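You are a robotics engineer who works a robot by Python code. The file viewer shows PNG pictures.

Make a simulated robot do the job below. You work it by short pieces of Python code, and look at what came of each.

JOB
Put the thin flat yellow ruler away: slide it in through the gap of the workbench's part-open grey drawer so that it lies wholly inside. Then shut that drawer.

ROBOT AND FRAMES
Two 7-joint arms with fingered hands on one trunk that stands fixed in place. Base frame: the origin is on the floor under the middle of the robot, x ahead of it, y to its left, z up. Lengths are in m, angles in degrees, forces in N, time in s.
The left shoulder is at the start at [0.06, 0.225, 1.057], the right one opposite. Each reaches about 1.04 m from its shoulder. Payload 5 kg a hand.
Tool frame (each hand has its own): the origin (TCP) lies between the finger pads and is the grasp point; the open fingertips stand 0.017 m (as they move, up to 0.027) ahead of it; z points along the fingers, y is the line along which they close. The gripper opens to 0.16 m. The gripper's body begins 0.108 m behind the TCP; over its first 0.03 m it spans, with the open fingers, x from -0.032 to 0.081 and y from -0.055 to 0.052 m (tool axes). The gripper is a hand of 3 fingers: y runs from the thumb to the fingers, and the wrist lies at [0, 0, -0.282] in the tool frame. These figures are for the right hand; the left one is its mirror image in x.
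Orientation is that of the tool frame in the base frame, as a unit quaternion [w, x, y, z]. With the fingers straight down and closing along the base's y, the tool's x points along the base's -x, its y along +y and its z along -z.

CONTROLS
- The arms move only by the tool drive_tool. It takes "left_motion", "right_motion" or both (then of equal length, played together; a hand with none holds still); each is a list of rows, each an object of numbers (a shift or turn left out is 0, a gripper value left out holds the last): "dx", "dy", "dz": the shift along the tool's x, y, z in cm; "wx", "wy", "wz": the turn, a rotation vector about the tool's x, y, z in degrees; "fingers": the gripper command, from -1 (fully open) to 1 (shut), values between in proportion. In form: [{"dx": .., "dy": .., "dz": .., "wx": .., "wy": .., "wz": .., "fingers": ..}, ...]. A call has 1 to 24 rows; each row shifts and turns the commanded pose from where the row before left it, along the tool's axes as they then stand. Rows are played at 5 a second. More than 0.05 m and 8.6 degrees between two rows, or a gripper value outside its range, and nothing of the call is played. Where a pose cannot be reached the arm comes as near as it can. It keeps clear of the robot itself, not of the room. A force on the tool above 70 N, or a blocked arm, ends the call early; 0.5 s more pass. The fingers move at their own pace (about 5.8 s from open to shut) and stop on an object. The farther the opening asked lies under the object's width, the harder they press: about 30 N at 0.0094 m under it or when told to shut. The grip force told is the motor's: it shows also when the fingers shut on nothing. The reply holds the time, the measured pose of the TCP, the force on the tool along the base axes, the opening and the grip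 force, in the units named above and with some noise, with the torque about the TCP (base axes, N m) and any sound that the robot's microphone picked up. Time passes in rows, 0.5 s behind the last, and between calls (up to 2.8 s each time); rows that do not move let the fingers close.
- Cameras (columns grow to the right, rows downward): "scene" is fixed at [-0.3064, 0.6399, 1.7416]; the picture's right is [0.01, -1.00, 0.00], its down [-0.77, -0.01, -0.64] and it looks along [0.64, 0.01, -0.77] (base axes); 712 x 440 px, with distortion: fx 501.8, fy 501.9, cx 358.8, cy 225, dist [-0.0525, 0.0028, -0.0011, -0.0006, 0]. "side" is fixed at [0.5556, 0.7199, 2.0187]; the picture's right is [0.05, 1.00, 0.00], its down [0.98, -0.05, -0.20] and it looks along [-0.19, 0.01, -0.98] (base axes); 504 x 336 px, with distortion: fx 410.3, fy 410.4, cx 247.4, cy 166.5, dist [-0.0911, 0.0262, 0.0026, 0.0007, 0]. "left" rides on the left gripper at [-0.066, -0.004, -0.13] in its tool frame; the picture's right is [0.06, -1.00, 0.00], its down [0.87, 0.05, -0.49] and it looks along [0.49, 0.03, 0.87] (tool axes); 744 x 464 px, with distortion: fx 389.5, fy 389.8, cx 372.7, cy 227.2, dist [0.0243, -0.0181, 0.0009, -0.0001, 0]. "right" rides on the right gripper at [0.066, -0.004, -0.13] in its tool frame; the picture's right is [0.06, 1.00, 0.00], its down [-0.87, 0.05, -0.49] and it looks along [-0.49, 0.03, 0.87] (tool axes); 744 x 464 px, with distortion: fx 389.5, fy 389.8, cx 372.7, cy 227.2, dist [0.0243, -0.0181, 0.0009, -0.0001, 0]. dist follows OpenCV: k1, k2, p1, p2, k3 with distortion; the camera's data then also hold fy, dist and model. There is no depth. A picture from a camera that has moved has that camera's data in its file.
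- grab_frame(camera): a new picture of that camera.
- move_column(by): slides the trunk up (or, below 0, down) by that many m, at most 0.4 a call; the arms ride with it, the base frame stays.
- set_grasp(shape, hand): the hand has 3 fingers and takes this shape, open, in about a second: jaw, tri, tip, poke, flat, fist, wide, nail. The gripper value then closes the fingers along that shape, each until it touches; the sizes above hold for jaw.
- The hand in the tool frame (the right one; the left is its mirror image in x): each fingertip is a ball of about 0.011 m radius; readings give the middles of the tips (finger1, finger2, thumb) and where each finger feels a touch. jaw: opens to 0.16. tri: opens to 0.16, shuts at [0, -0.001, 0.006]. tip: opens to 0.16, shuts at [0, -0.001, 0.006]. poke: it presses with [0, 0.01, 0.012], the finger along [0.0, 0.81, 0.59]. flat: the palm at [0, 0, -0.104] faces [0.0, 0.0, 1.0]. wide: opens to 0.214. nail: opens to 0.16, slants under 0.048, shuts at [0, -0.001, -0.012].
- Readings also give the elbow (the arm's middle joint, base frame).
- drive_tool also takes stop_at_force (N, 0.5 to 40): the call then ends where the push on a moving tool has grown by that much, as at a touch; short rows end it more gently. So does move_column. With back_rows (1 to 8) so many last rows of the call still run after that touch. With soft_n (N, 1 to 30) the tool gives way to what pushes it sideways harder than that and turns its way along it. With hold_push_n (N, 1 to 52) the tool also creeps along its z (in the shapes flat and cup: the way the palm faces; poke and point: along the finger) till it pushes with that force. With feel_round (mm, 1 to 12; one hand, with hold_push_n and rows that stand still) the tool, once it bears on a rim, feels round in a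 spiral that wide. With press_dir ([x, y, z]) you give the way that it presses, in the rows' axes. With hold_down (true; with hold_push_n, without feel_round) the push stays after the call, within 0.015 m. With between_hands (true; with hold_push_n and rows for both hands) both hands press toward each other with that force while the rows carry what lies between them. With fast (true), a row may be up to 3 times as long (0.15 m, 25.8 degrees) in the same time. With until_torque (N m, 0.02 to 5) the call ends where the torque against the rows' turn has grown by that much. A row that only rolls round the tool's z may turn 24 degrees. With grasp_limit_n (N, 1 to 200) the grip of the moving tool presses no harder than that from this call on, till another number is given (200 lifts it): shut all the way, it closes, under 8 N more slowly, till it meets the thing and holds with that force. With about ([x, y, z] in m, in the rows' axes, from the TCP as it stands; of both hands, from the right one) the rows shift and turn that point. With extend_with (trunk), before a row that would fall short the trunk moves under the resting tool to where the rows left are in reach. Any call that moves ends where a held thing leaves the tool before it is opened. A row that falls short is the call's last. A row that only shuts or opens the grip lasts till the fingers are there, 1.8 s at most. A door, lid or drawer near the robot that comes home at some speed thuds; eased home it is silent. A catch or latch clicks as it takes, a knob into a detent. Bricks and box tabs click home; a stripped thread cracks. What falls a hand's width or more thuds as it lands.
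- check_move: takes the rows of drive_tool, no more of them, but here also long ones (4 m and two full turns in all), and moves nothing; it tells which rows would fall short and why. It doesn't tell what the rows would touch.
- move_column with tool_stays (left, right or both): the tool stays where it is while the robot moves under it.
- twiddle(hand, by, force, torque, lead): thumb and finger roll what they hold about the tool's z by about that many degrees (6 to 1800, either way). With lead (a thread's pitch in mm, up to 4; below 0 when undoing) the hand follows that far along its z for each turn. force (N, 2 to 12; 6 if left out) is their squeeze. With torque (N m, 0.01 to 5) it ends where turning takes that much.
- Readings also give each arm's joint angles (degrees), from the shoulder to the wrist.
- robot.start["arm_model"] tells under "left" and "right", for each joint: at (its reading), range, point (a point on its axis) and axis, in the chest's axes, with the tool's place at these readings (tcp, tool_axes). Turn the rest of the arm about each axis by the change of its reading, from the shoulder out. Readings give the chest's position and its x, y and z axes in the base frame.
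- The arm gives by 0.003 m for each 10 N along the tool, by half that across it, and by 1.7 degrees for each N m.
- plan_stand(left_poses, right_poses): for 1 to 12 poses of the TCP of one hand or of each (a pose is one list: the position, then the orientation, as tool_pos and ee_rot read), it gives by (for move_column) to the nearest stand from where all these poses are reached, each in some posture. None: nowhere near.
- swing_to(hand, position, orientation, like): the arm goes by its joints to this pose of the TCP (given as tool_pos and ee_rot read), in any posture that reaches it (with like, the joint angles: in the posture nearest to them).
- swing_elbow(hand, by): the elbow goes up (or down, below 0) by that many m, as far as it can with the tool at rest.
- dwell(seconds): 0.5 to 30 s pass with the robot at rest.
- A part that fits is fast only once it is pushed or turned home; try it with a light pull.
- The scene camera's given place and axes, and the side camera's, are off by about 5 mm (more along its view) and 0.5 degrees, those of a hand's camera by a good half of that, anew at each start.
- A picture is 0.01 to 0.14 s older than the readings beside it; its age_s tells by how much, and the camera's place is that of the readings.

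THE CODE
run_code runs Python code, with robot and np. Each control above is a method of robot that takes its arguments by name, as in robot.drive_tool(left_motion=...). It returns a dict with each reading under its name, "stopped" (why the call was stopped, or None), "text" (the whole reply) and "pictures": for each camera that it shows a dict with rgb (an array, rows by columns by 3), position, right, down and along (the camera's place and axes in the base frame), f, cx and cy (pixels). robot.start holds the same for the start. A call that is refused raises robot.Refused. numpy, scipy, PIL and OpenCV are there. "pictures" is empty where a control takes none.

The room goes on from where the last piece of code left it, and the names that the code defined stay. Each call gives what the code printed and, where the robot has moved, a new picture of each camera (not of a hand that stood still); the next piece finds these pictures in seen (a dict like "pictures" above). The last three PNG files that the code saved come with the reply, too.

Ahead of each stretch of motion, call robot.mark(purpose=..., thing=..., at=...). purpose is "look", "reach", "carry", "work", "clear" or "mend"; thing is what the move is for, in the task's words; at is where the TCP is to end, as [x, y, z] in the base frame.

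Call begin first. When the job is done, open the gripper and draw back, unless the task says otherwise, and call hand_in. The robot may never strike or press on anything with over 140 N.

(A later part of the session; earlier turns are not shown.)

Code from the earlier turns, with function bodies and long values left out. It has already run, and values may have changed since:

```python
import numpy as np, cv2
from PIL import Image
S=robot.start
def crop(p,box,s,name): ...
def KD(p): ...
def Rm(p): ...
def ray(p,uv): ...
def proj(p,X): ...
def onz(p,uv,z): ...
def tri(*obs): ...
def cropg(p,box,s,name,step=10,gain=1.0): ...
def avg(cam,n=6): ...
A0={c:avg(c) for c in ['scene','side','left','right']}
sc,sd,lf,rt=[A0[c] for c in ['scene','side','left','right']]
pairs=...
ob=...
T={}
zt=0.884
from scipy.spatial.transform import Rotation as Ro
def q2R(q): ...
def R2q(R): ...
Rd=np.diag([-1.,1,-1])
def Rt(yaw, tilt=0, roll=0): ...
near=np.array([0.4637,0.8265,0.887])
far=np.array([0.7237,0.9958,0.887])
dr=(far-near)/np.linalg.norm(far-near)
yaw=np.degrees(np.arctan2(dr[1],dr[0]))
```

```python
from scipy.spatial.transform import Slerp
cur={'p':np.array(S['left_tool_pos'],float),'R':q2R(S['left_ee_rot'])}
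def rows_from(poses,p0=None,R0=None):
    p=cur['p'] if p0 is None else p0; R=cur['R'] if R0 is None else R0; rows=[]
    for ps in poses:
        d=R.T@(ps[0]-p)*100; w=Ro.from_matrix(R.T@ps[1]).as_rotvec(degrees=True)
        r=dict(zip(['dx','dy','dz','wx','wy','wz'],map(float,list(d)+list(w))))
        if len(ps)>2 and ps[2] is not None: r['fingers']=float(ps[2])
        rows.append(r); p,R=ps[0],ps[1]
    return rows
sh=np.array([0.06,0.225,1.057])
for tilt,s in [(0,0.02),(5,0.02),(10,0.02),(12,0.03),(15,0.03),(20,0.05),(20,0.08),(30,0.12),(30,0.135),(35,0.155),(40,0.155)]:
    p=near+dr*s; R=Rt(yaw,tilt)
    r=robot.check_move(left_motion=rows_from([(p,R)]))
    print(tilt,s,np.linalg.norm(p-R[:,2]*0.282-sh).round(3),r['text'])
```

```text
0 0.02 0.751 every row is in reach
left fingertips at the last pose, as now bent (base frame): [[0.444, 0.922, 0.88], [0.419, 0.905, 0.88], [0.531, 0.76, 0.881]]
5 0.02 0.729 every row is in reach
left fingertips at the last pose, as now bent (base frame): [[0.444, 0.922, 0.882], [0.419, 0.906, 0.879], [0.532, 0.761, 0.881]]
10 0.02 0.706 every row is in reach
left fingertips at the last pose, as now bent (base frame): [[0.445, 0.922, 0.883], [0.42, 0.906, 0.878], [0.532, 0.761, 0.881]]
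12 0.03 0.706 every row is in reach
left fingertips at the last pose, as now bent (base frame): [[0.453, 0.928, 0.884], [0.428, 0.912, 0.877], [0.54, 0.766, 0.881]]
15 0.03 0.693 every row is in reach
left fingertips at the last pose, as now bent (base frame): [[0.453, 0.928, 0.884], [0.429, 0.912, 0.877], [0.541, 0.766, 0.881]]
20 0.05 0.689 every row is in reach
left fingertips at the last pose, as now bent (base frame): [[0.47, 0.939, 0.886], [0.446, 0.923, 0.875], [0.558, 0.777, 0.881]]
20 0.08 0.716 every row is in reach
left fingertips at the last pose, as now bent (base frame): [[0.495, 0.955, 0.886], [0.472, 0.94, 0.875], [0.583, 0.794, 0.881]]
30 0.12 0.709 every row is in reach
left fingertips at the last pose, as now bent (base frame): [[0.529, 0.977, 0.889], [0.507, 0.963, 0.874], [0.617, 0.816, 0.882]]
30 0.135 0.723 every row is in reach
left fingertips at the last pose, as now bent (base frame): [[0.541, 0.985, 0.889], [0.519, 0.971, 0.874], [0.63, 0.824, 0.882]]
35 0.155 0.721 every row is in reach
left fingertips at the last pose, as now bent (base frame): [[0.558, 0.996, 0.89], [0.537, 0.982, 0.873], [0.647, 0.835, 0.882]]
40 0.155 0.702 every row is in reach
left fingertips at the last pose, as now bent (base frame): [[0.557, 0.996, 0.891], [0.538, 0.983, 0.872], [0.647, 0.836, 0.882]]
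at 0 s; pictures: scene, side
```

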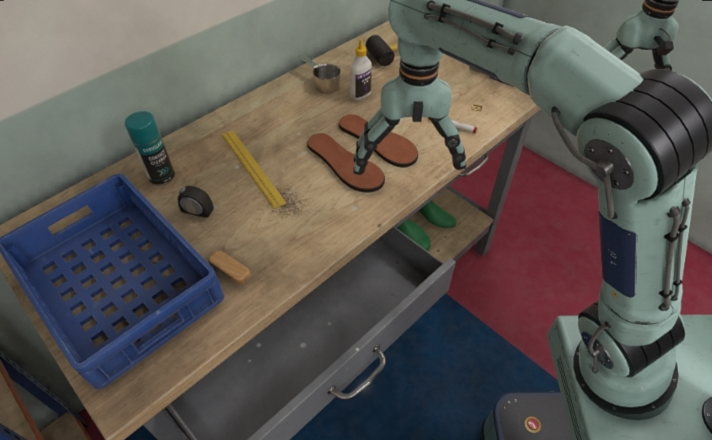

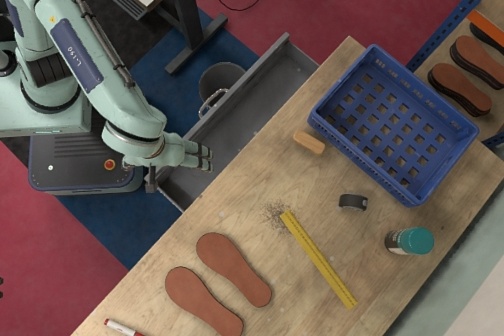

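```python
robot.mark(purpose="reach",thing="yellow ruler",at=[0.485,0.84,0.90])
r=robot.set_grasp(shape='nail',hand='left'); print(r['text'])
```

```text
t: 0.9
left_tool_pos: [0.3634, 0.5551, 1.1205]
left_ee_rot: [0.0, 0.0, 1.0, -0.001]
left_ft_force: [0.3, -0.5, 0.2]
left_moment: [0.0, 0.01, -0.02]
left_gripper_width: 0.1601
left_grip_force: 0.0
left_shape: nail
left_fingertips: [[-0.0153, 0.0913, 0.0057], [0.0153, 0.0913, 0.0057], [0.0, -0.092, 0.005]]
left_joint angles: [27.0, -4.8, -4.8, 95.8, -45.9, 94.0, 31.9]
left_elbow: [0.0614, 0.3694, 1.4318]
right_tool_pos: [0.6237, 0.0661, 1.1014]
right_ee_rot: [-0.001, 0.001, 1.0, -0.001]
right_ft_force: [-0.3, 0.8, -0.4]
right_moment: [0.0, 0.02, -0.01]
right_gripper_width: 0.1598
right_grip_force: 0.0
right_shape: jaw
right_fingertips: [[0.0151, 0.0894, 0.0076], [-0.0149, 0.0902, 0.0064], [0.0004, -0.0925, 0.0051]]
right_joint angles: [-33.4, 48.8, 2.1, 52.2, -53.8, 110.6, -89.3]
right_elbow: [0.3337, -0.1359, 1.3403]
trunk travel left (down, up): [-0.445, 0.145]
chest position: [-0.0001, -0.0003, 1.0576]
chest axes: [[1.0, 0.0001, -0.0001], [-0.0001, 1.0, -0.0001], [0.0001, 0.0001, 1.0]]
at 1 s; pictures: scene, side
```

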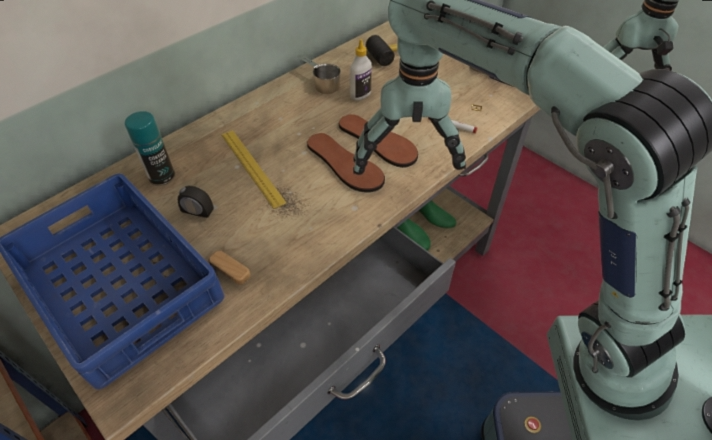

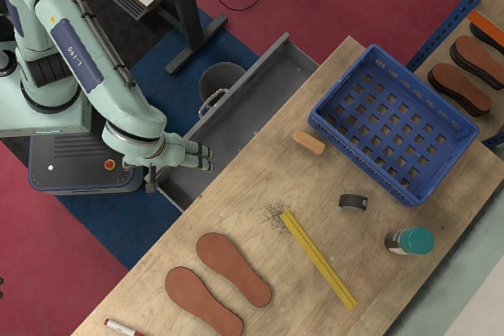

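```python
def ease(n):
    t=np.arange(1,n+1)/n; return t*t*(3-2*t)
def line(p1,R1,n,f=None,p0=None,R0=None,via=None,smooth=True):
    p0=cur['p'] if p0 is None else p0; R0=cur['R'] if R0 is None else R0
    sl=Slerp([0,1],Ro.from_matrix([R0,R1])); out=[]
    for t in (ease(n) if smooth else np.arange(1,n+1)/n):
        p=p0+(p1-p0)*t if via is None else (1-t)**2*p0+2*t*(1-t)*via+t*t*p1
        out.append((p,sl(t).as_matrix(),f))
    return out
def show(r):
    print('\n'.join(l for l in r['text'].split('\n') if not l.startswith('right_') and not l.startswith('chest axes')))
def go(poses,**kw):
    r=robot.drive_tool(left_motion=rows_from(poses),**kw)
    if r['stopped'] or any(k in kw for k in ['hold_push_n','soft_n']):
        cur['p']=np.array(r['left_tool_pos'],float); cur['R']=q2R(r['left_ee_rot'])
    else:
        cur['p'],cur['R']=poses[-1][0].copy(),poses[-1][1].copy()
    show(r); print('aim',poses[-1][0],np.array(R2q(poses[-1][1]))); cur['r']=r
    return r
def fo(w): return 1-2*w/0.16
cur['p']=np.array([0.3635,0.555,1.1205]); cur['R']=q2R([0,0,1,-0.001])
ph=near+dr*0.005+np.array([0,0,0.07]); Rh=Rt(yaw,8)
print(np.linalg.norm(ph-Rh[:,2]*0.282-sh))
ps=line(ph,Rh,20,f=fo(0.043),via=np.array([0.43,0.76,1.08]))
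print(robot.check_move(left_motion=rows_from(ps))['text'])
r=go(ps)
```

```text
0.7158414265152814
every row is in reach
left fingertips at the last pose, as now bent (base frame): [[0.432, 0.914, 0.953], [0.407, 0.898, 0.948], [0.519, 0.752, 0.951]]
t: 6.1
left_tool_pos: [0.4698, 0.8269, 0.9572]
left_ee_rot: [0.067, -0.284, 0.956, 0.021]
left_ft_force: [-0.2, 1.0, 0.0]
left_moment: [0.02, -0.02, 0.03]
left_gripper_width: 0.0406
left_grip_force: 0.0
left_shape: nail
left_fingertips: [[-0.0154, 0.032, -0.0123], [0.0143, 0.0314, -0.0122], [-0.0002, -0.0338, -0.0135]]
left_joint angles: [44.9, 35.8, -15.3, 51.1, -22.8, 82.8, 42.4]
left_elbow: [0.2421, 0.5104, 1.2769]
left joints allow a turn about the tool's z of: [220.0, -140.0]
trunk travel left (down, up): [-0.445, 0.145]
chest position: [-0.0001, -0.0003, 1.0576]
aim [0.4679 0.8292 0.957 ] [ 0.0669 -0.2839  0.9563  0.0199]
at 6 s; pictures: scene, left, side
```

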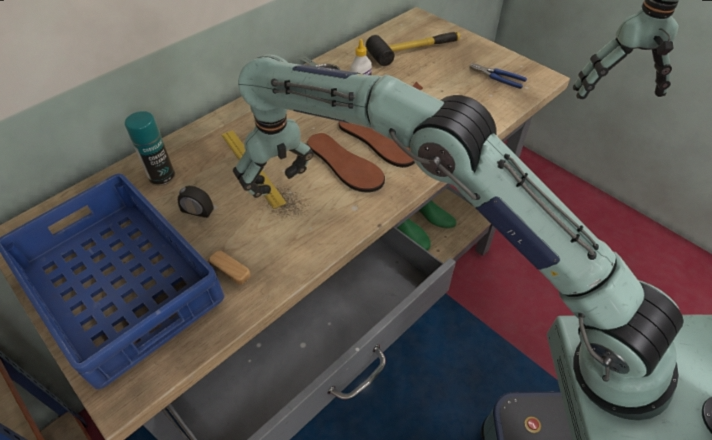

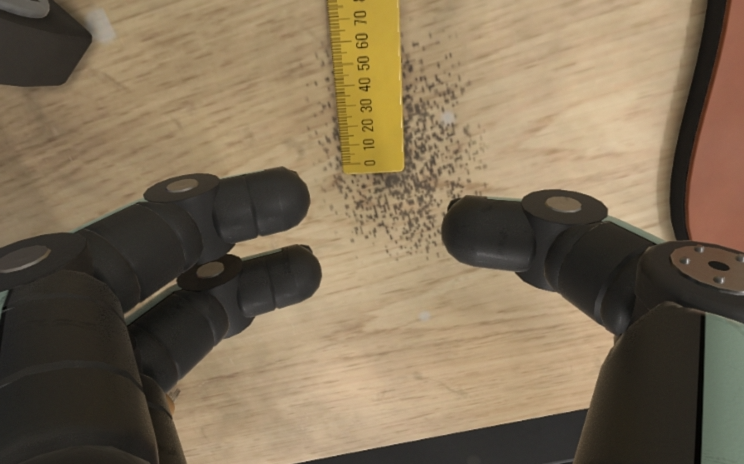

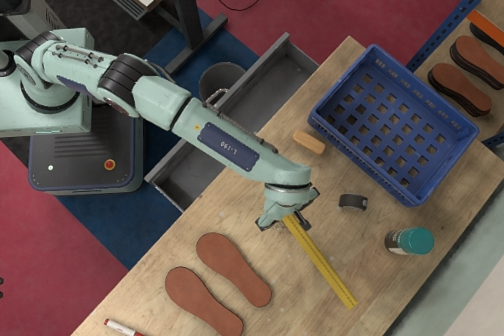

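```python
A1={c:avg(c) for c in ['scene','side','left']}
r=robot.grab_frame(camera='left'); show(r)
cropg(A1['scene'],(215,100,335,220),9,'a.png',gain=1.4)
cropg(A1['left'],(250,0,520,320),4,'b.png',gain=1.6)
cropg(A1['left'],(0,0,744,464),2,'c.png',step=50,gain=1.8)
```

```text
taken
at 6 s; pictures: a.png, b.png, c.png
```

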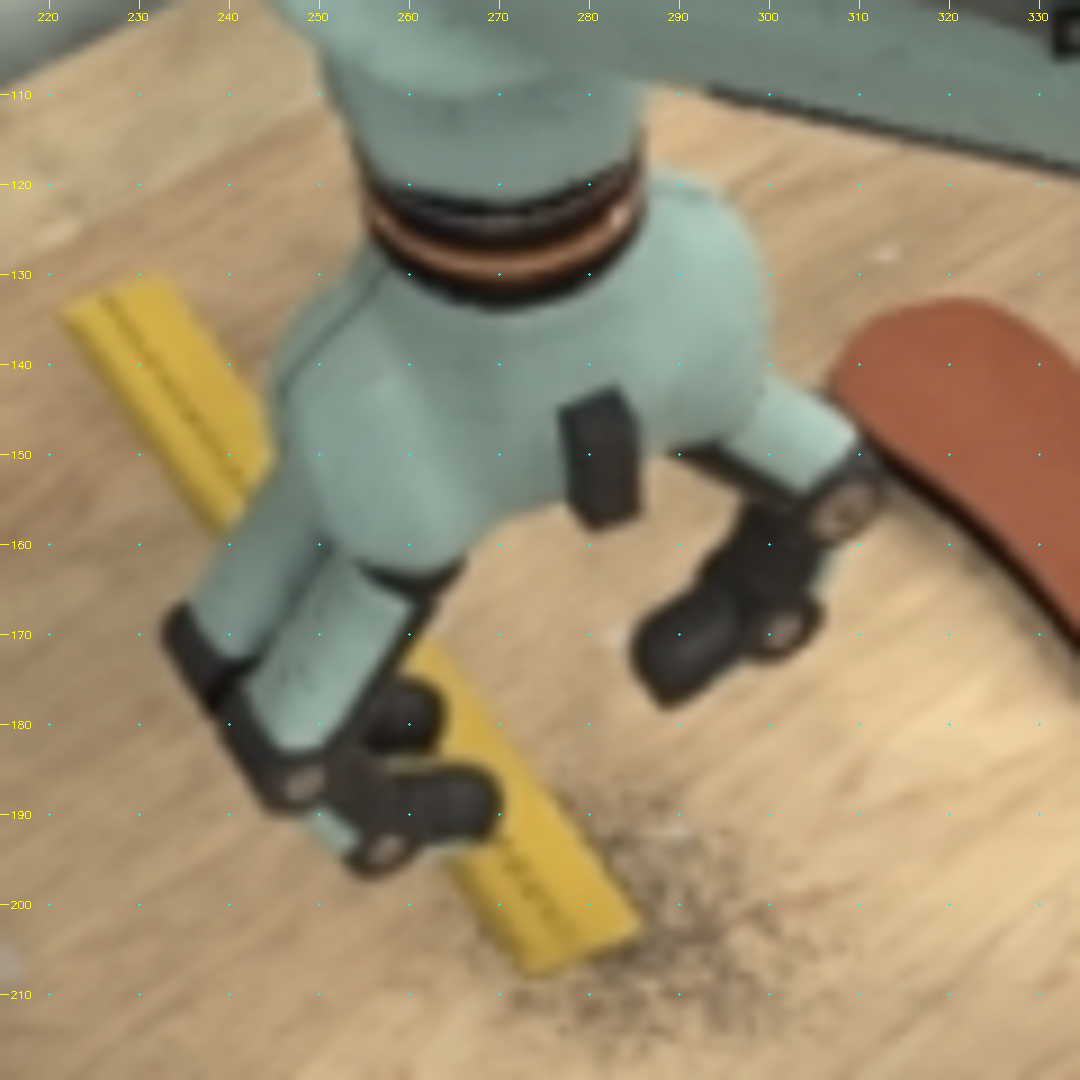

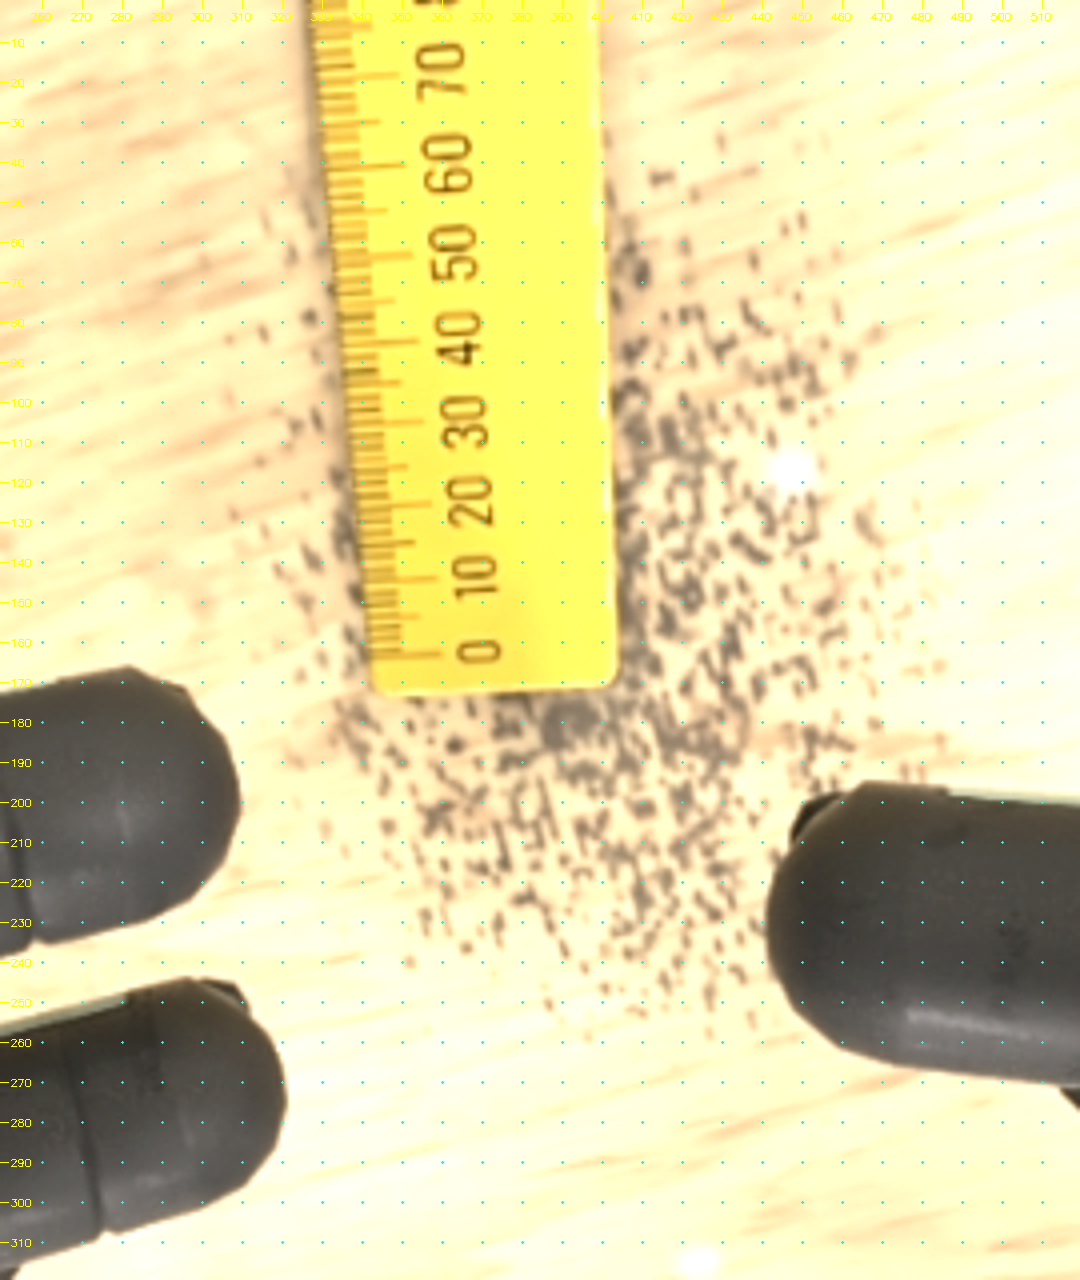

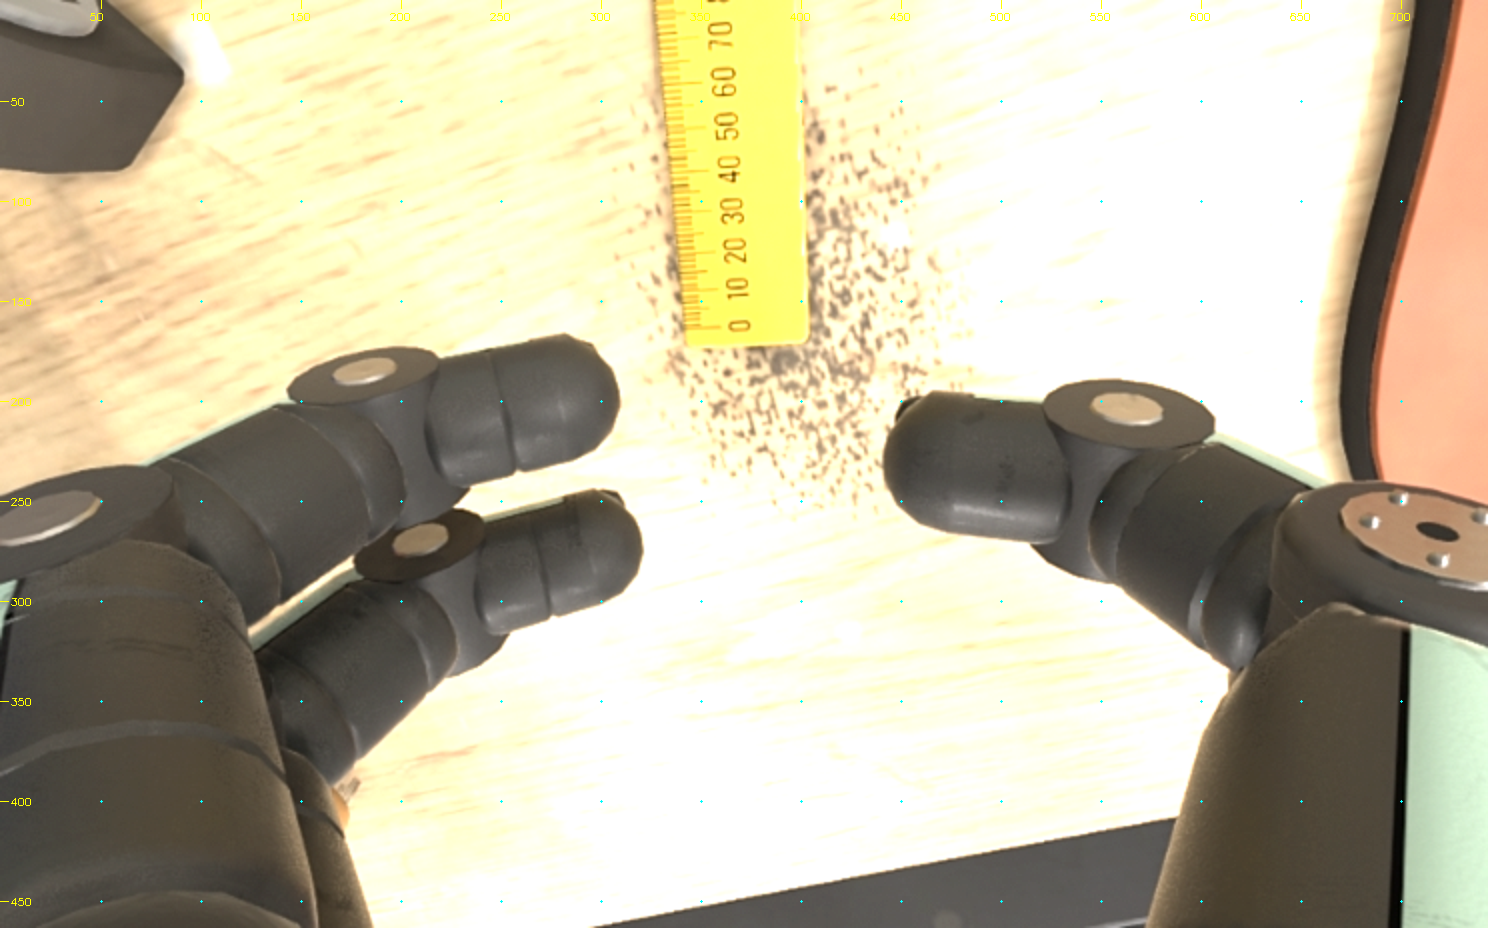

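```python
l1=A1['left']; r=cur['r']; pt=np.array(r['left_tool_pos']); Rtl=q2R(r['left_ee_rot'])
print(l1['position'], Rtl.T@(l1['position']-pt))
def on_tool_x(p,uv,x):
    o,d=ray(p,uv); o=Rtl.T@(o-pt); d=Rtl.T@d; return o+d*(x-o[0])/d[0]
for nm,uv,x in [('f1 dip',(182,185),-0.027),('f1 pip',(22,259),-0.028),('f2 dip',(210,269),0.003),('th dip',(563,204),-0.0125),('th pip',(718,265),-0.0135)]:
    print(nm,on_tool_x(l1,uv,x))
for nm,uv,x in [('f2 pip',(248.3,186.3),0.027),('f2 dip',(257.3,193.7),0.027),('th pip',(308.4,156),0.013),('th dip',(301.6,169.3),0.013),('thumb nail',(289,178),0.005)]:
    print(nm,on_tool_x(A1['scene'],uv,x))
# scale: marks 0 and 70
for z in [0.880,0.884,0.887,0.890]:
    a=onz(l1,(359,163),z); b=onz(l1,(349,17.6),z)
    L0,L1=onz(l1,(342.3,173.5),z),onz(l1,(327.3,0),z); R0_,R1_=onz(l1,(404.5,171),z),onz(l1,(399,0),z)
    print(z,np.linalg.norm(a-b),L0,R0_,np.linalg.norm(L0-R0_),np.degrees(np.arctan2(*(L1-L0)[[1,0]])),np.degrees(np.arctan2(*(R1_-R0_)[[1,0]])))
print(tri((l1,(447.5,116.5)),(sc,(289,192)),(sd,(278,228.7))))
print(tri((l1,(342.3,173.5)),(sc,(273.3,208.3))),tri((l1,(404.5,171)),(sc,(286,202.2))))
for uv in [(297,463),(588,408)]:
    X=onz(l1,uv,0.884); print(X,(X[0]+X[1])*.7071)
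```

```text
[0.5116 0.8493 1.0967] [-0.0663 -0.0038 -0.1315]
f1 dip [-0.027   0.0513 -0.0324]
f1 pip [-0.028   0.0668 -0.0684]
f2 dip [ 0.003   0.0527 -0.0298]
th dip [-0.0125 -0.0559 -0.0286]
th pip [-0.0135 -0.0741 -0.0625]
f2 pip [ 0.027   0.0736 -0.0614]
f2 dip [ 0.027   0.0572 -0.0255]
th pip [ 0.013  -0.0729 -0.0587]
th dip [ 0.013  -0.0557 -0.0242]
thumb nail [ 0.005  -0.0281 -0.0017]
0.88 0.07214146010974662 [0.456  0.8407 0.88  ] [0.4747 0.8108 0.88  ] 0.03525699454861822 32.64458999910315 33.03131412722955
0.884 0.07080982263656257 [0.457  0.8409 0.884 ] [0.4754 0.8115 0.884 ] 0.03460619631052652 32.64458999910312 33.03131412722957
0.887 0.06981109453167447 [0.4578 0.841  0.887 ] [0.4759 0.8121 0.887 ] 0.03411809763195767 32.64458999910314 33.03131412722953
0.89 0.0688123664267865 [0.4586 0.8411 0.89  ] [0.4764 0.8126 0.89  ] 0.033629998953388945 32.64458999910313 33.03131412722954
(array([0.5094, 0.8082, 0.8842]), [0.0023, 0.003, 0.0022])
(array([0.4569, 0.8415, 0.8842]), [0.0006, 0.0006]) (array([0.4752, 0.8132, 0.8857]), [0.0015, 0.0015])
[0.2403 0.7655 0.884 ] 0.711171474655332
[0.3938 0.6115 0.884 ] 0.7108543240432103
at 6 s; pictures: none, as the robot has not moved
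```

```python
tips=np.array(r['left_fingertips']); im=cv2.resize(np.clip(l1['rgb']*1.5,0,255).astype(np.uint8),None,fx=4,fy=4,interpolation=cv2.INTER_CUBIC)
for t,rad in zip(tips,[0.011,0.011,0.012]):
    c=pt+Rtl@t; v=c-l1['position']; v/=np.linalg.norm(v); e1=np.cross(v,[0,0,1.]); e1/=np.linalg.norm(e1); e2=np.cross(v,e1)
    pts=proj(l1,[c+rad*(np.cos(a)*e1+np.sin(a)*e2) for a in np.linspace(0,6.283,60)])
    cv2.polylines(im,[((pts+.5)*4).astype(np.int32)],True,(255,0,0),1)
Image.fromarray(im[560:1320,880:2160]).save('a.png')
nn=np.array([1,1,0])/2**.5; uu=np.array([-1,1,0])/2**.5; zz=np.array([0,0,1.])
def B(n,u,z): return n*nn+u*uu+z*zz
def toB(p): return np.array([p@nn,p@uu,p[2]])
for k in T: print(k,toB(T[k]))
s1,d1=A1['scene'],A1['side']
print('bench corners',toB(onz(s1,(415,7),zt)),toB(onz(s1,(570,78),zt)),toB(onz(d1,(349,35.5),zt)),toB(onz(d1,(384,335),zt)),toB(onz(d1,(503,177),zt)))
cropg(s1,(370,130,570,320),6,'b.png',gain=1.6)
cropg(s1,(80,330,260,440),6,'c.png',gain=1.8)
near=np.array([0.4669,0.8266,0.887]); yaw=32.9; dr=np.array([np.cos(np.radians(yaw)),np.sin(np.radians(yaw)),0])
for s in [0.022,0.026,0.03,0.035]:
    p=near+dr*s; R=Rt(yaw,0)
    print(s,np.linalg.norm(p-R[:,2]*0.282-sh).round(4),robot.check_move(left_motion=rows_from([(p,R)]))['text'])
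```

```text
frontspot [0.5479 0.3645 0.842 ]
floorspot1 [0.6769 0.405  0.7318]
floorspot2 [0.6751 0.3278 0.7322]
floorspot3 [0.6348 0.6736 0.7247]
floordark [0.6859 0.0916 0.7297]
edgespot [0.7119 0.1339 0.8855]
benchspot [0.7767 0.1718 0.9559]
front_R_outer [0.5456 0.0614 0.8426]
front_R_inner [0.5621 0.0601 0.8381]
front_L_outer [0.5423 0.6998 0.8351]
front_L_inner [0.5577 0.6995 0.8349]
floor_L [0.5652 0.6851 0.7291]
bench corners [ 1.3226 -0.6793  0.884 ] [ 0.7102 -0.6862  0.884 ] [0.7079 0.7965 0.884 ] [1.326 0.188 0.884] [1.3211 0.7575 0.884 ]
0.022 0.7549 every row is in reach
left fingertips at the last pose, as now bent (base frame): [[0.481, 0.873, 0.898], [0.456, 0.857, 0.898], [0.505, 0.81, 0.899]]
0.026 0.7586 every row is in reach
left fingertips at the last pose, as now bent (base frame): [[0.485, 0.876, 0.898], [0.46, 0.859, 0.898], [0.508, 0.812, 0.899]]
0.03 0.7623 every row is in reach
left fingertips at the last pose, as now bent (base frame): [[0.488, 0.878, 0.898], [0.463, 0.861, 0.898], [0.511, 0.814, 0.899]]
0.035 0.7668 left hand would fall short: row 1 (row 1: the arm is stretched; short by 0.009 m and 1.0 degrees; the last pose is in reach with the trunk moved by 0.05 m; with extend_with the robot looks for a place from which the rows are in reach)
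left fingertips at the last pose, as now bent (base frame): [[0.492, 0.88, 0.898], [0.467, 0.864, 0.898], [0.516, 0.817, 0.899]]
at 6 s; pictures: scene, side, a.png, b.png, c.png
```

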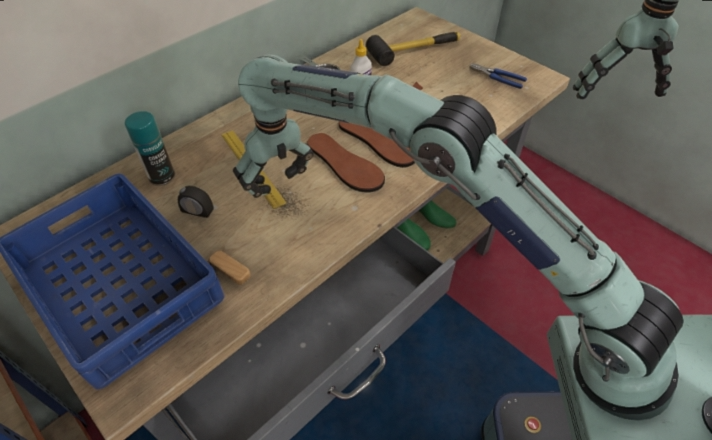

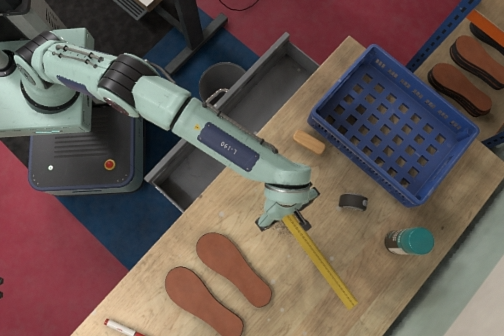

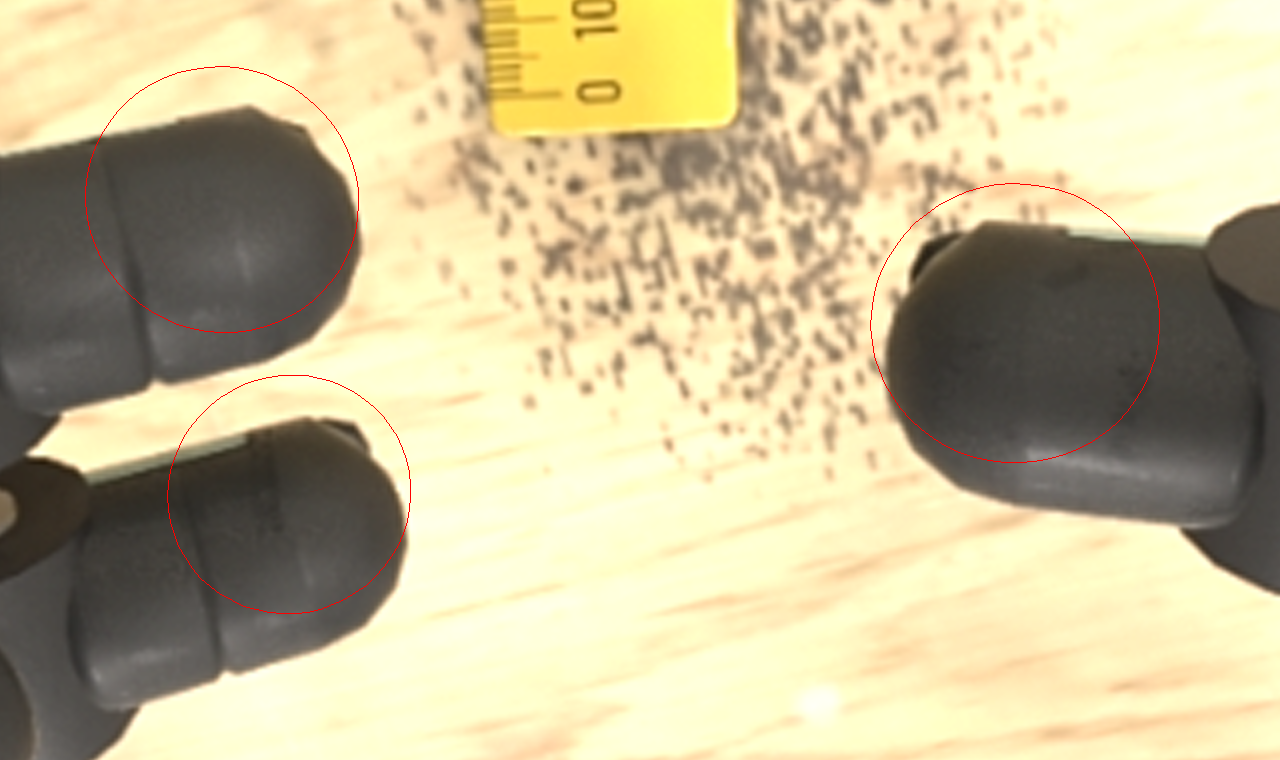

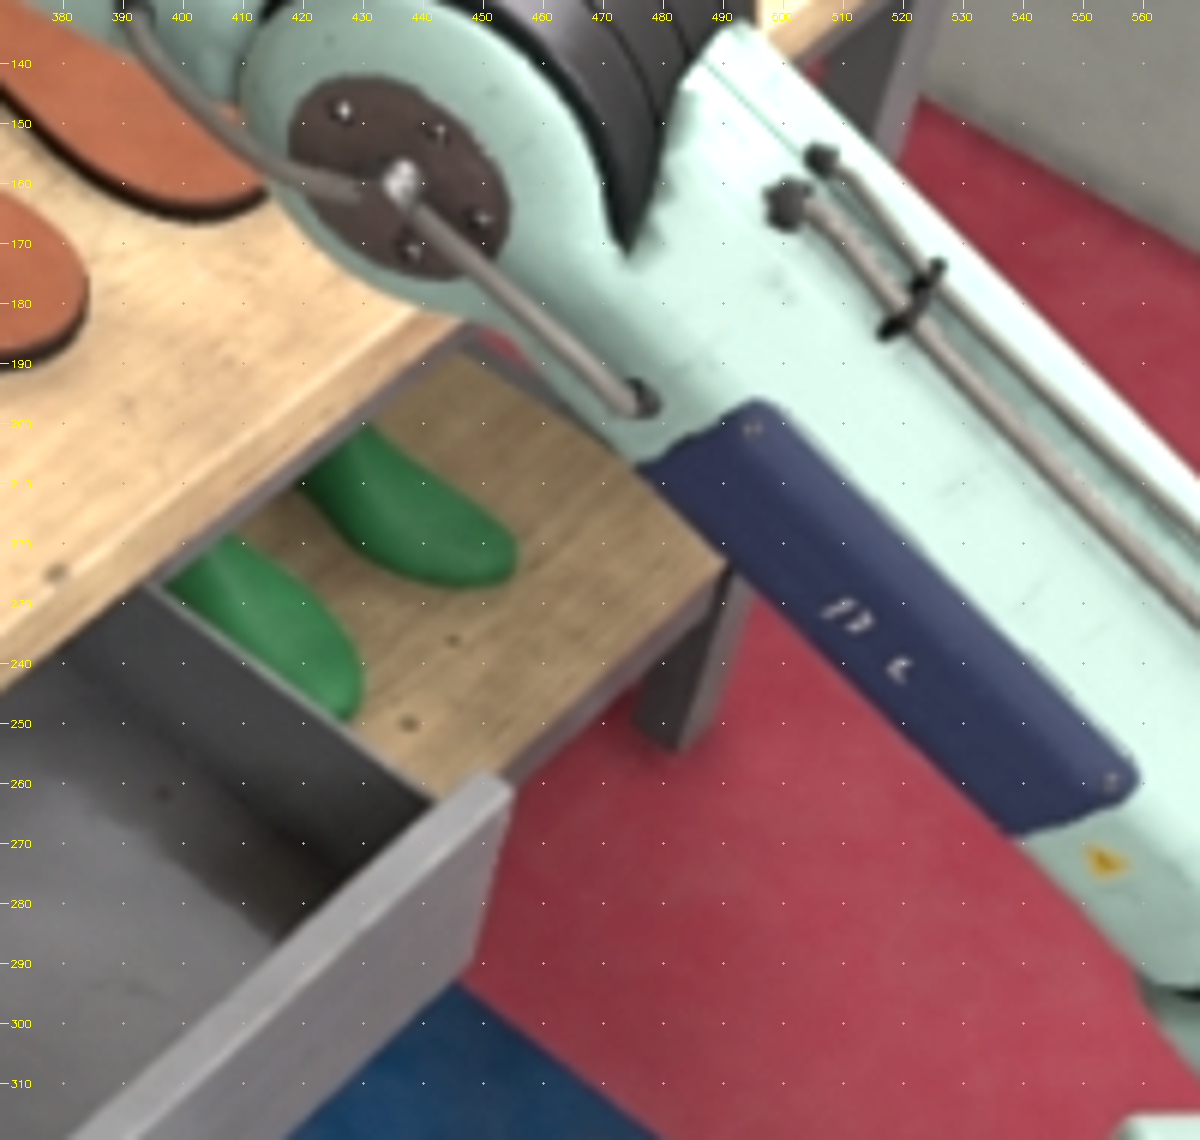

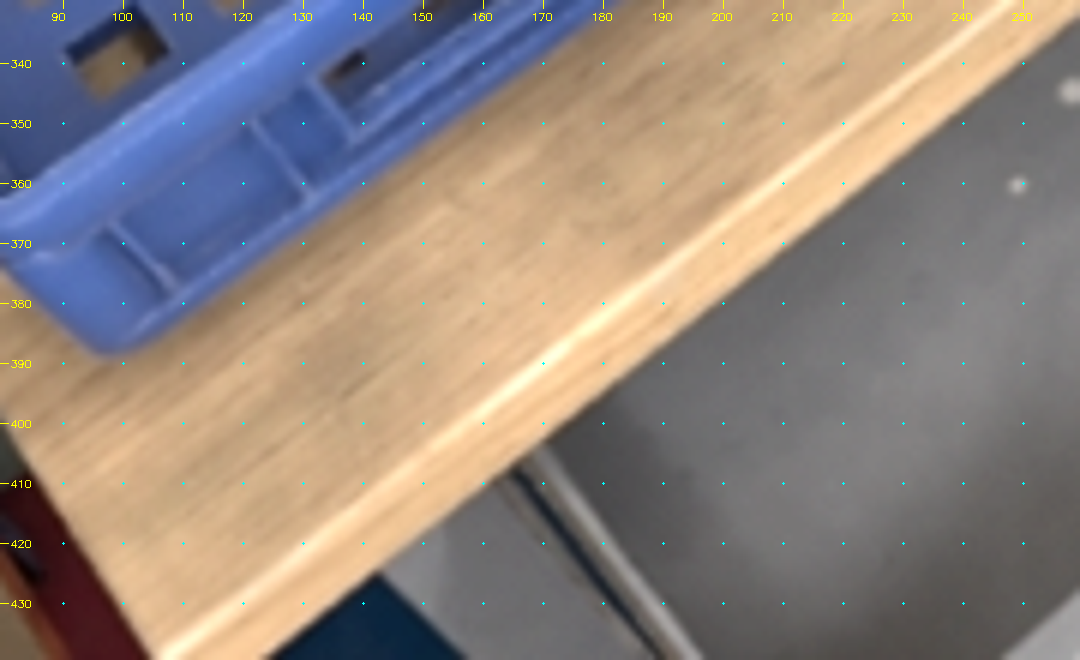

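```python
im=cv2.resize(np.clip(lf['rgb']*1.5,0,255).astype(np.uint8),None,fx=2,fy=2,interpolation=cv2.INTER_CUBIC)
p0=np.array(S['left_tool_pos']); R0=q2R(S['left_ee_rot'])
print(R0.T@(lf['position']-p0), (Rm(lf)@R0), Rm(l1)@Rtl)
for t,rad in zip(np.array(S['left_fingertips']),[0.011,0.011,0.012]):
    c=p0+R0@t; v=c-lf['position']; v/=np.linalg.norm(v); e1=np.cross(v,[0,0,1.]); e1/=np.linalg.norm(e1); e2=np.cross(v,e1)
    pts=proj(lf,[c+rad*(np.cos(a)*e1+np.sin(a)*e2) for a in np.linspace(0,6.283,60)])
    cv2.polylines(im,[((pts+.5)*2).astype(np.int32)],True,(255,0,0),1)
Image.fromarray(np.hstack([im[260:620,160:460],im[260:620,1120:1420]])).resize((1200,720)).save('a.png')
for i in range(3):
    g=robot.grab_frame(camera='left'); print(g.keys(), g['pictures']['left']['position'],g['pictures']['left']['along'])
cropg(rt,(300,40,744,400),3,'b.png',gain=1.6,step=20)
```

```text
[-0.0677 -0.0055 -0.1295] [[ 0.0636 -0.998   0.0014]
 [ 0.869   0.0547 -0.4918]
 [ 0.4907  0.0325  0.8707]] [[ 0.0642 -0.9979  0.0011]
 [ 0.8686  0.0553 -0.4925]
 [ 0.4914  0.0326  0.8703]]
dict_keys(['stopped', 'text', 'taken', 'pictures']) [0.5116 0.8493 1.0967] [-0.3243 -0.1702 -0.9305]
dict_keys(['stopped', 'text', 'taken', 'pictures']) [0.5116 0.8493 1.0967] [-0.3243 -0.1702 -0.9305]
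dict_keys(['stopped', 'text', 'taken', 'pictures']) [0.5116 0.8493 1.0967] [-0.3243 -0.1702 -0.9305]
at 6 s; pictures: a.png, b.png
```

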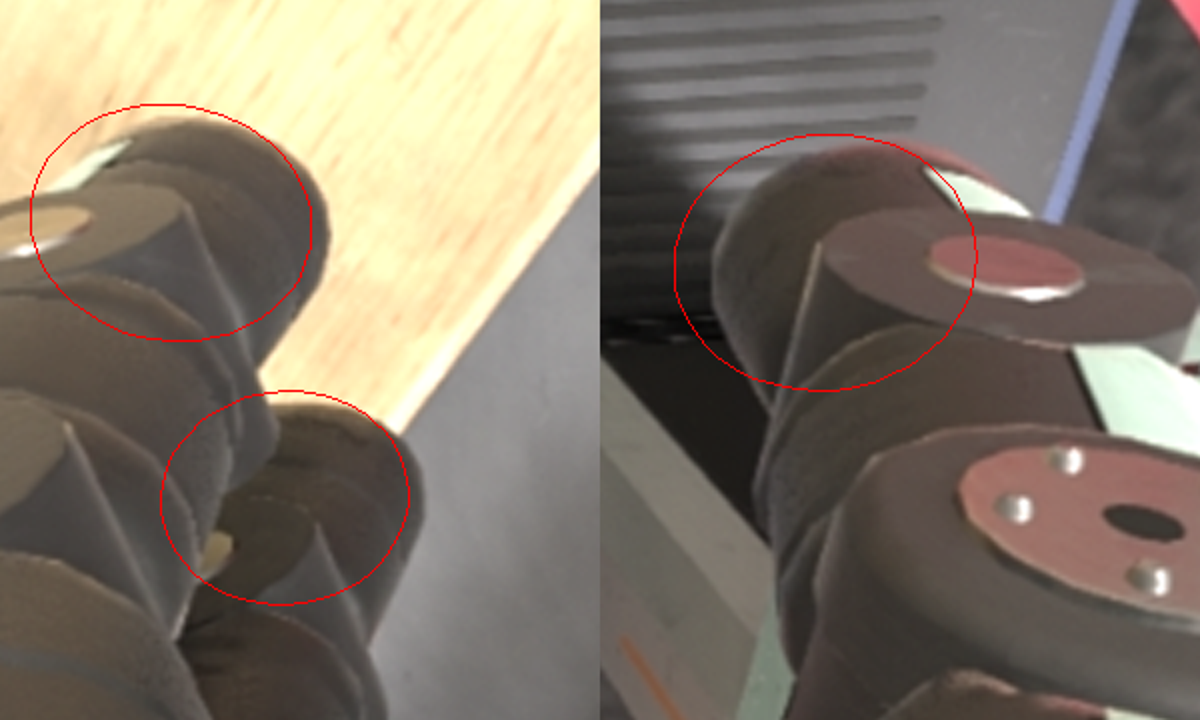

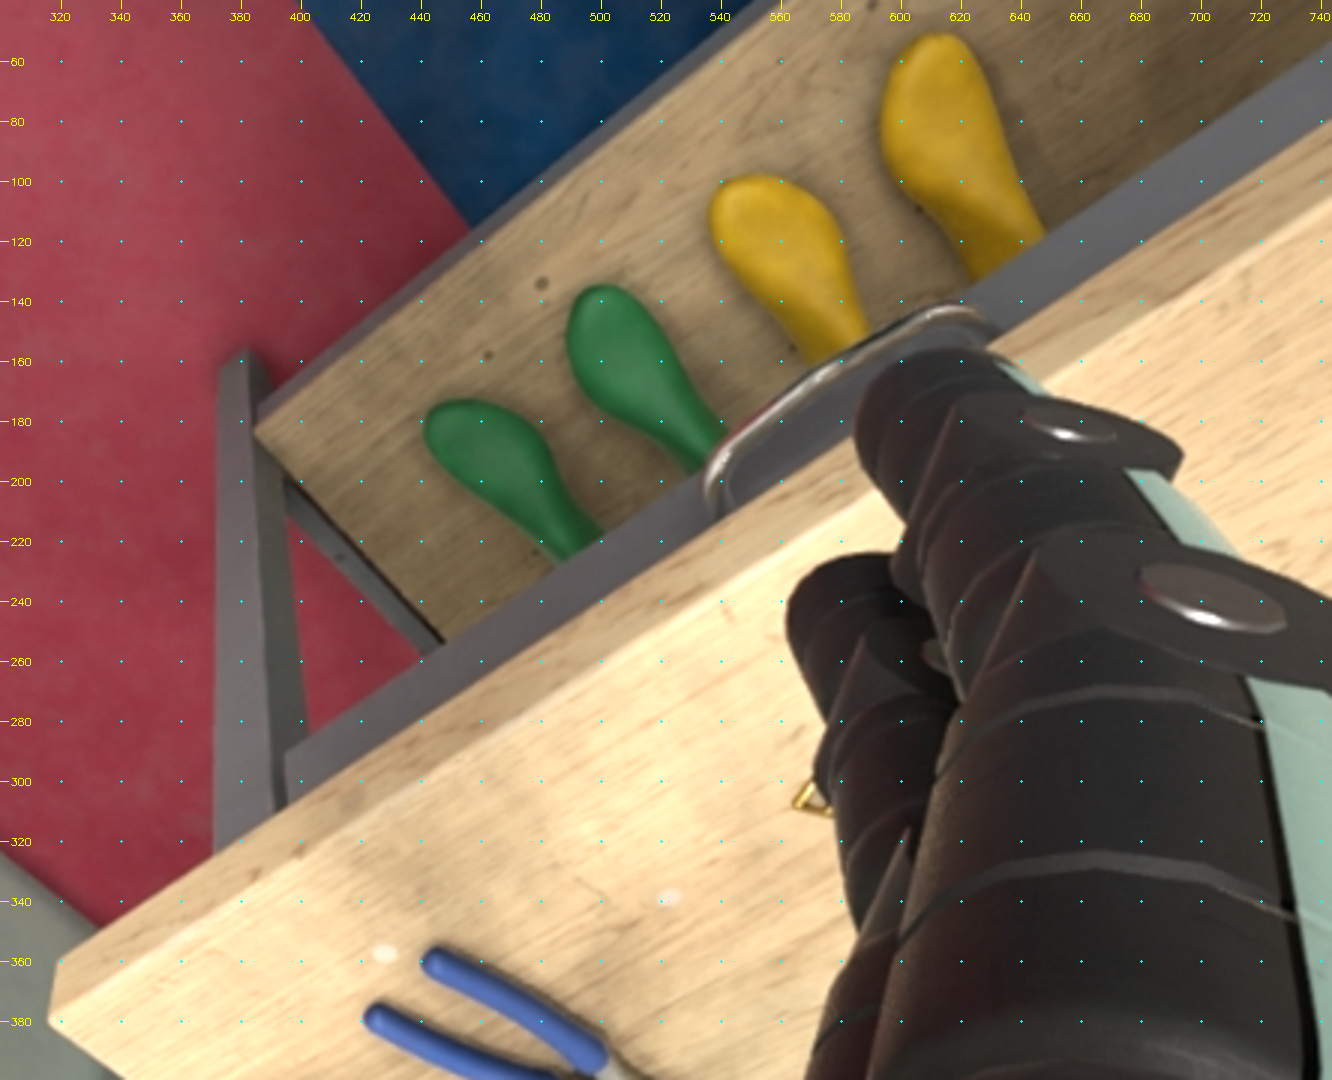

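```python
from scipy.optimize import least_squares
CT=np.array([-0.066,-0.004,-0.13]); RC=Rm({'right':[0.064,-0.998,0.0012],'down':[0.8688,0.055,-0.4922],'along':[0.491,0.0325,0.8705]})
toolcam=dict(l1); toolcam.update(position=CT,right=RC[0],down=RC[1],along=RC[2])
def adj(p,x):
    R=Rm(p); q=dict(p); q['position']=np.array(p['position'])+R.T@x[:3]
    R2=Ro.from_rotvec(x[3:6]).as_matrix()@R; q['right'],q['down'],q['along']=R2; return q
tipobs=[(t,uv) for t,uv in zip(tips,[(275.5,200.5),(291.5,274.5),(475.5,231)])]
for t,d in zip(np.array(S['left_fingertips']),[(4.5,4.5),(4,3.5),(8.5,3)]): tipobs.append((t,proj(lf,p0+R0@t)[0]+d))
IM={'sc':(sc,'scene'),'sd':(sd,'side'),'lf':(lf,'left'),'l1':(l1,'left')}
nm={id(sc):'sc',id(sd):'sd',id(lf):'lf'}
OB={k:[(nm[id(p)],uv) for p,uv in v] for k,v in ob.items() if k!='benchspot'}
for k,(a,b) in pairs.items(): OB[k]=[('sc',a),('sd',b)]
OB['r_near_l'].append(('l1',(342.3,173.5))); OB['r_near_r'].append(('l1',(404.5,171)))
OB['sp5']=[('l1',(447.5,116.5)),('sc',(289,192)),('sd',(278,228.7))]
OB['sp6']=[('sc',(354.3,207.5)),('sd',(221,213.5))]
OB['sp7']=[('l1',(424,315)),('lf',(144.5,63)),('sd',(255.2,189.3)),('sc',(309.8,228))]
def BA():
    names=list(OB); X0=np.array([tri(*[(IM[i][0],uv) for i,uv in OB[k]])[0] for k in names])
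    li=[k for k in IM if IM[k][1]=='left']
    def cams(x):
        m={'scene':x[:6],'side':x[6:12],'left':x[12:18]}
        return {k:adj(p,m[c]+(x[18+6*li.index(k):24+6*li.index(k)] if c=='left' else 0)) for k,(p,c) in IM.items()}
    nc=18+6*len(li)
    sig=np.array(([.004,.004,.008]+[.006]*3)*2+[.002,.002,.003]+[.004]*3+([.0008]*3+[.001]*3)*len(li))
    def f(x):
        C=cams(x); X=x[nc:].reshape(-1,3); res=list(x[:nc]/sig)
        for k,P in zip(names,X):
            for i,uv in OB[k]: res+=list((proj(C[i],P)[0]-uv)/0.5)
        tc=adj(toolcam,x[12:18])
        for t,uv in tipobs: res+=list((proj(tc,t)[0]-uv)/2.0)
        return np.array(res)
    s=least_squares(f,np.r_[np.zeros(nc),X0.ravel()],loss='soft_l1',x_scale=0.01)
    print('cost',s.cost,s.x[:18].reshape(3,6))
    return s.x,cams(s.x),dict(zip(names,s.x[nc:].reshape(-1,3)))
xb,C,X=BA()
for k in X: print(k,X[k],toB(X[k]))
for uv in [(297,463),(588,408)]: print('edge',toB(onz(C['l1'],uv,X['sp7'][2]-.002)))
for uv in [(357,0),(291,89.5),(245,150),(179.5,238)]: print('edge',toB(onz(C['lf'],uv,X['sp7'][2]-.002)))
def onn(p,uv,n):
    o,d=ray(p,uv); return toB(o+d*(n-o@nn)/(d@nn))
print('under edge',onn(C['sc'],(170,403),0.71),'front bottom',onn(C['sc'],(448,290),0.545),'handle feet',onn(C['sc'],(375.5,347.5),0.545),onn(C['sc'],(330.5,389.5),0.545))
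hz=onn(C['sc'],(375.5,347.5),0.545)[2]
print('bar',toB(onz(C['sc'],(367,383),hz)),toB(onz(C['lf'],(338,277),hz)),toB(onz(C['sd'],(208,99),hz)))
print('other drawer bar',toB(onz(rt,(570,166),hz)),'front bottom',toB(onz(rt,(480,230),0.72)),toB(onz(rt,(700,83),0.72)),'edge',toB(onz(rt,(316,379),0.884)))
```

```text
cost 7.813411499332485 [[ 0.0006  0.0005 -0.0042 -0.0003 -0.0016 -0.0008]
 [ 0.0003  0.0018  0.0013  0.0036 -0.0019  0.0017]
 [-0.0006 -0.0033  0.0008  0.0006  0.0012  0.0012]]
frontspot [0.1321 0.6459 0.837 ] [0.5501 0.3633 0.837 ]
floorspot1 [0.1951 0.7664 0.7264] [0.6798 0.404  0.7264]
floorspot2 [0.2487 0.7106 0.7264] [0.6783 0.3266 0.7264]
floorspot3 [-0.0206  0.9252  0.7268] [0.6396 0.6688 0.7268]
floordark [0.4218 0.549  0.7273] [0.6865 0.09   0.7273]
edgespot [0.4127 0.5982 0.8803] [0.7148 0.1312 0.8803]
front_R_outer [0.3456 0.4282 0.8364] [0.5471 0.0584 0.8364]
front_R_inner [0.3565 0.4387 0.8342] [0.5623 0.0582 0.8342]
front_L_outer [-0.1039  0.8779  0.8371] [0.5474 0.6942 0.8371]
front_L_inner [-0.0931  0.8885  0.8368] [0.5624 0.6941 0.8368]
floor_L [-0.0773  0.8836  0.7322] [0.5702 0.6795 0.7322]
r_far_l [0.7212 1.0112 0.8833] [1.225  0.2051 0.8833]
r_far_r [0.7383 0.9838 0.8838] [1.2177 0.1735 0.8838]
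r_near_l [0.4593 0.8426 0.8816] [0.9205 0.271  0.8816]
r_near_r [0.4778 0.8135 0.8828] [0.9131 0.2374 0.8828]
spot1 [0.6006 0.9495 0.8792] [1.096  0.2467 0.8792]
spot2 [0.5879 0.8326 0.8793] [1.0044 0.173  0.8793]
spot3 [0.7282 0.8055 0.8793] [1.0844 0.0547 0.8793]
spot4 [0.6525 0.786  0.8801] [1.0172 0.0944 0.8801]
sp5 [0.5137 0.8085 0.8802] [0.9349 0.2085 0.8802]
sp6 [0.4642 0.6543 0.8806] [0.7909 0.1344 0.8806]
sp7 [0.4021 0.7526 0.8793] [0.8165 0.2478 0.8793]
edge [0.7083 0.3739 0.8773]
edge [0.7085 0.1517 0.8773]
edge [0.7082 0.0885 0.8773]
edge [0.708  0.1816 0.8773]
edge [0.7087 0.258  0.8773]
edge [0.7085 0.3919 0.8773]
under edge [0.71   0.6848 0.8407] front bottom [0.545  0.0612 0.722 ] handle feet [0.545  0.3132 0.7779] [0.545  0.4411 0.7757]
bar [0.503  0.3807 0.7779] [0.5026 0.381  0.7779] [0.5026 0.3752 0.7779]
other drawer bar [ 0.7239 -0.2817  0.7779] front bottom [ 0.7642 -0.4223  0.72  ] [ 0.7678 -0.1011  0.72  ] edge [ 0.7051 -0.6845  0.884 ]
at 6 s; pictures: none, as the robot has not moved
```

```python
zt=0.880
near=(X['r_near_l']+X['r_near_r'])/2; near[2]=zt
pg=near+dr*0.025; Rg=Rt(yaw,0.5)
robot.mark(purpose="reach",thing="yellow ruler",at=[float(pg[0]),float(pg[1]),0.882])
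r=robot.move_column(by=0.09,tool_stays='left'); show(r)
ps=line(pg+zz*0.008,Rg,10,via=pg+zz*0.05-dr*0.003)
ck=robot.check_move(left_motion=rows_from(ps))['text']; print(ck)
if ck.startswith('every row') and np.linalg.norm(np.array(r['left_tool_pos'])-cur['p'])<0.005:
    r=go(ps)
```

```text
t: 7.9
left_tool_pos: [0.4703, 0.8267, 0.9594]
left_ee_rot: [0.065, -0.284, 0.956, 0.02]
left_ft_force: [0.0, 0.2, 0.3]
left_moment: [-0.04, 0.01, -0.06]
left_gripper_width: 0.0406
left_grip_force: 0.1
left_shape: nail
left_fingertips: [[-0.0154, 0.032, -0.0123], [0.0143, 0.0314, -0.0122], [-0.0002, -0.0338, -0.0135]]
left_joint angles: [47.5, 39.4, -12.7, 58.2, -18.9, 69.3, 47.2]
left_elbow: [0.2454, 0.5256, 1.3421]
trunk travel left (down, up): [-0.535, 0.055]
chest position: [0.0003, 0.0013, 1.1477]
every row is in reach
left fingertips at the last pose, as now bent (base frame): [[0.486, 0.875, 0.901], [0.461, 0.859, 0.9], [0.51, 0.812, 0.901]]
t: 11.0
left_tool_pos: [0.4933, 0.8392, 0.8881]
left_ee_rot: [0.004, -0.284, 0.959, 0.003]
left_ft_force: [0.3, -0.3, 0.1]
left_moment: [0.01, 0.01, 0.01]
left_gripper_width: 0.0406
left_grip_force: 0.1
left_shape: nail
left_fingertips: [[-0.0154, 0.032, -0.0123], [0.0143, 0.0314, -0.0122], [-0.0002, -0.0338, -0.0135]]
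left_joint angles: [49.0, 58.4, -15.3, 30.3, -24.4, 89.3, 41.3]
left_elbow: [0.2889, 0.5497, 1.2188]
left joints allow a turn about the tool's z of: [220.0, -140.0]
trunk travel left (down, up): [-0.535, 0.055]
chest position: [0.0004, 0.0013, 1.1474]
aim [0.4895 0.8416 0.888 ] [ 0.0042 -0.2832  0.9591  0.0012]
at 11 s; pictures: scene, right, left, side
```

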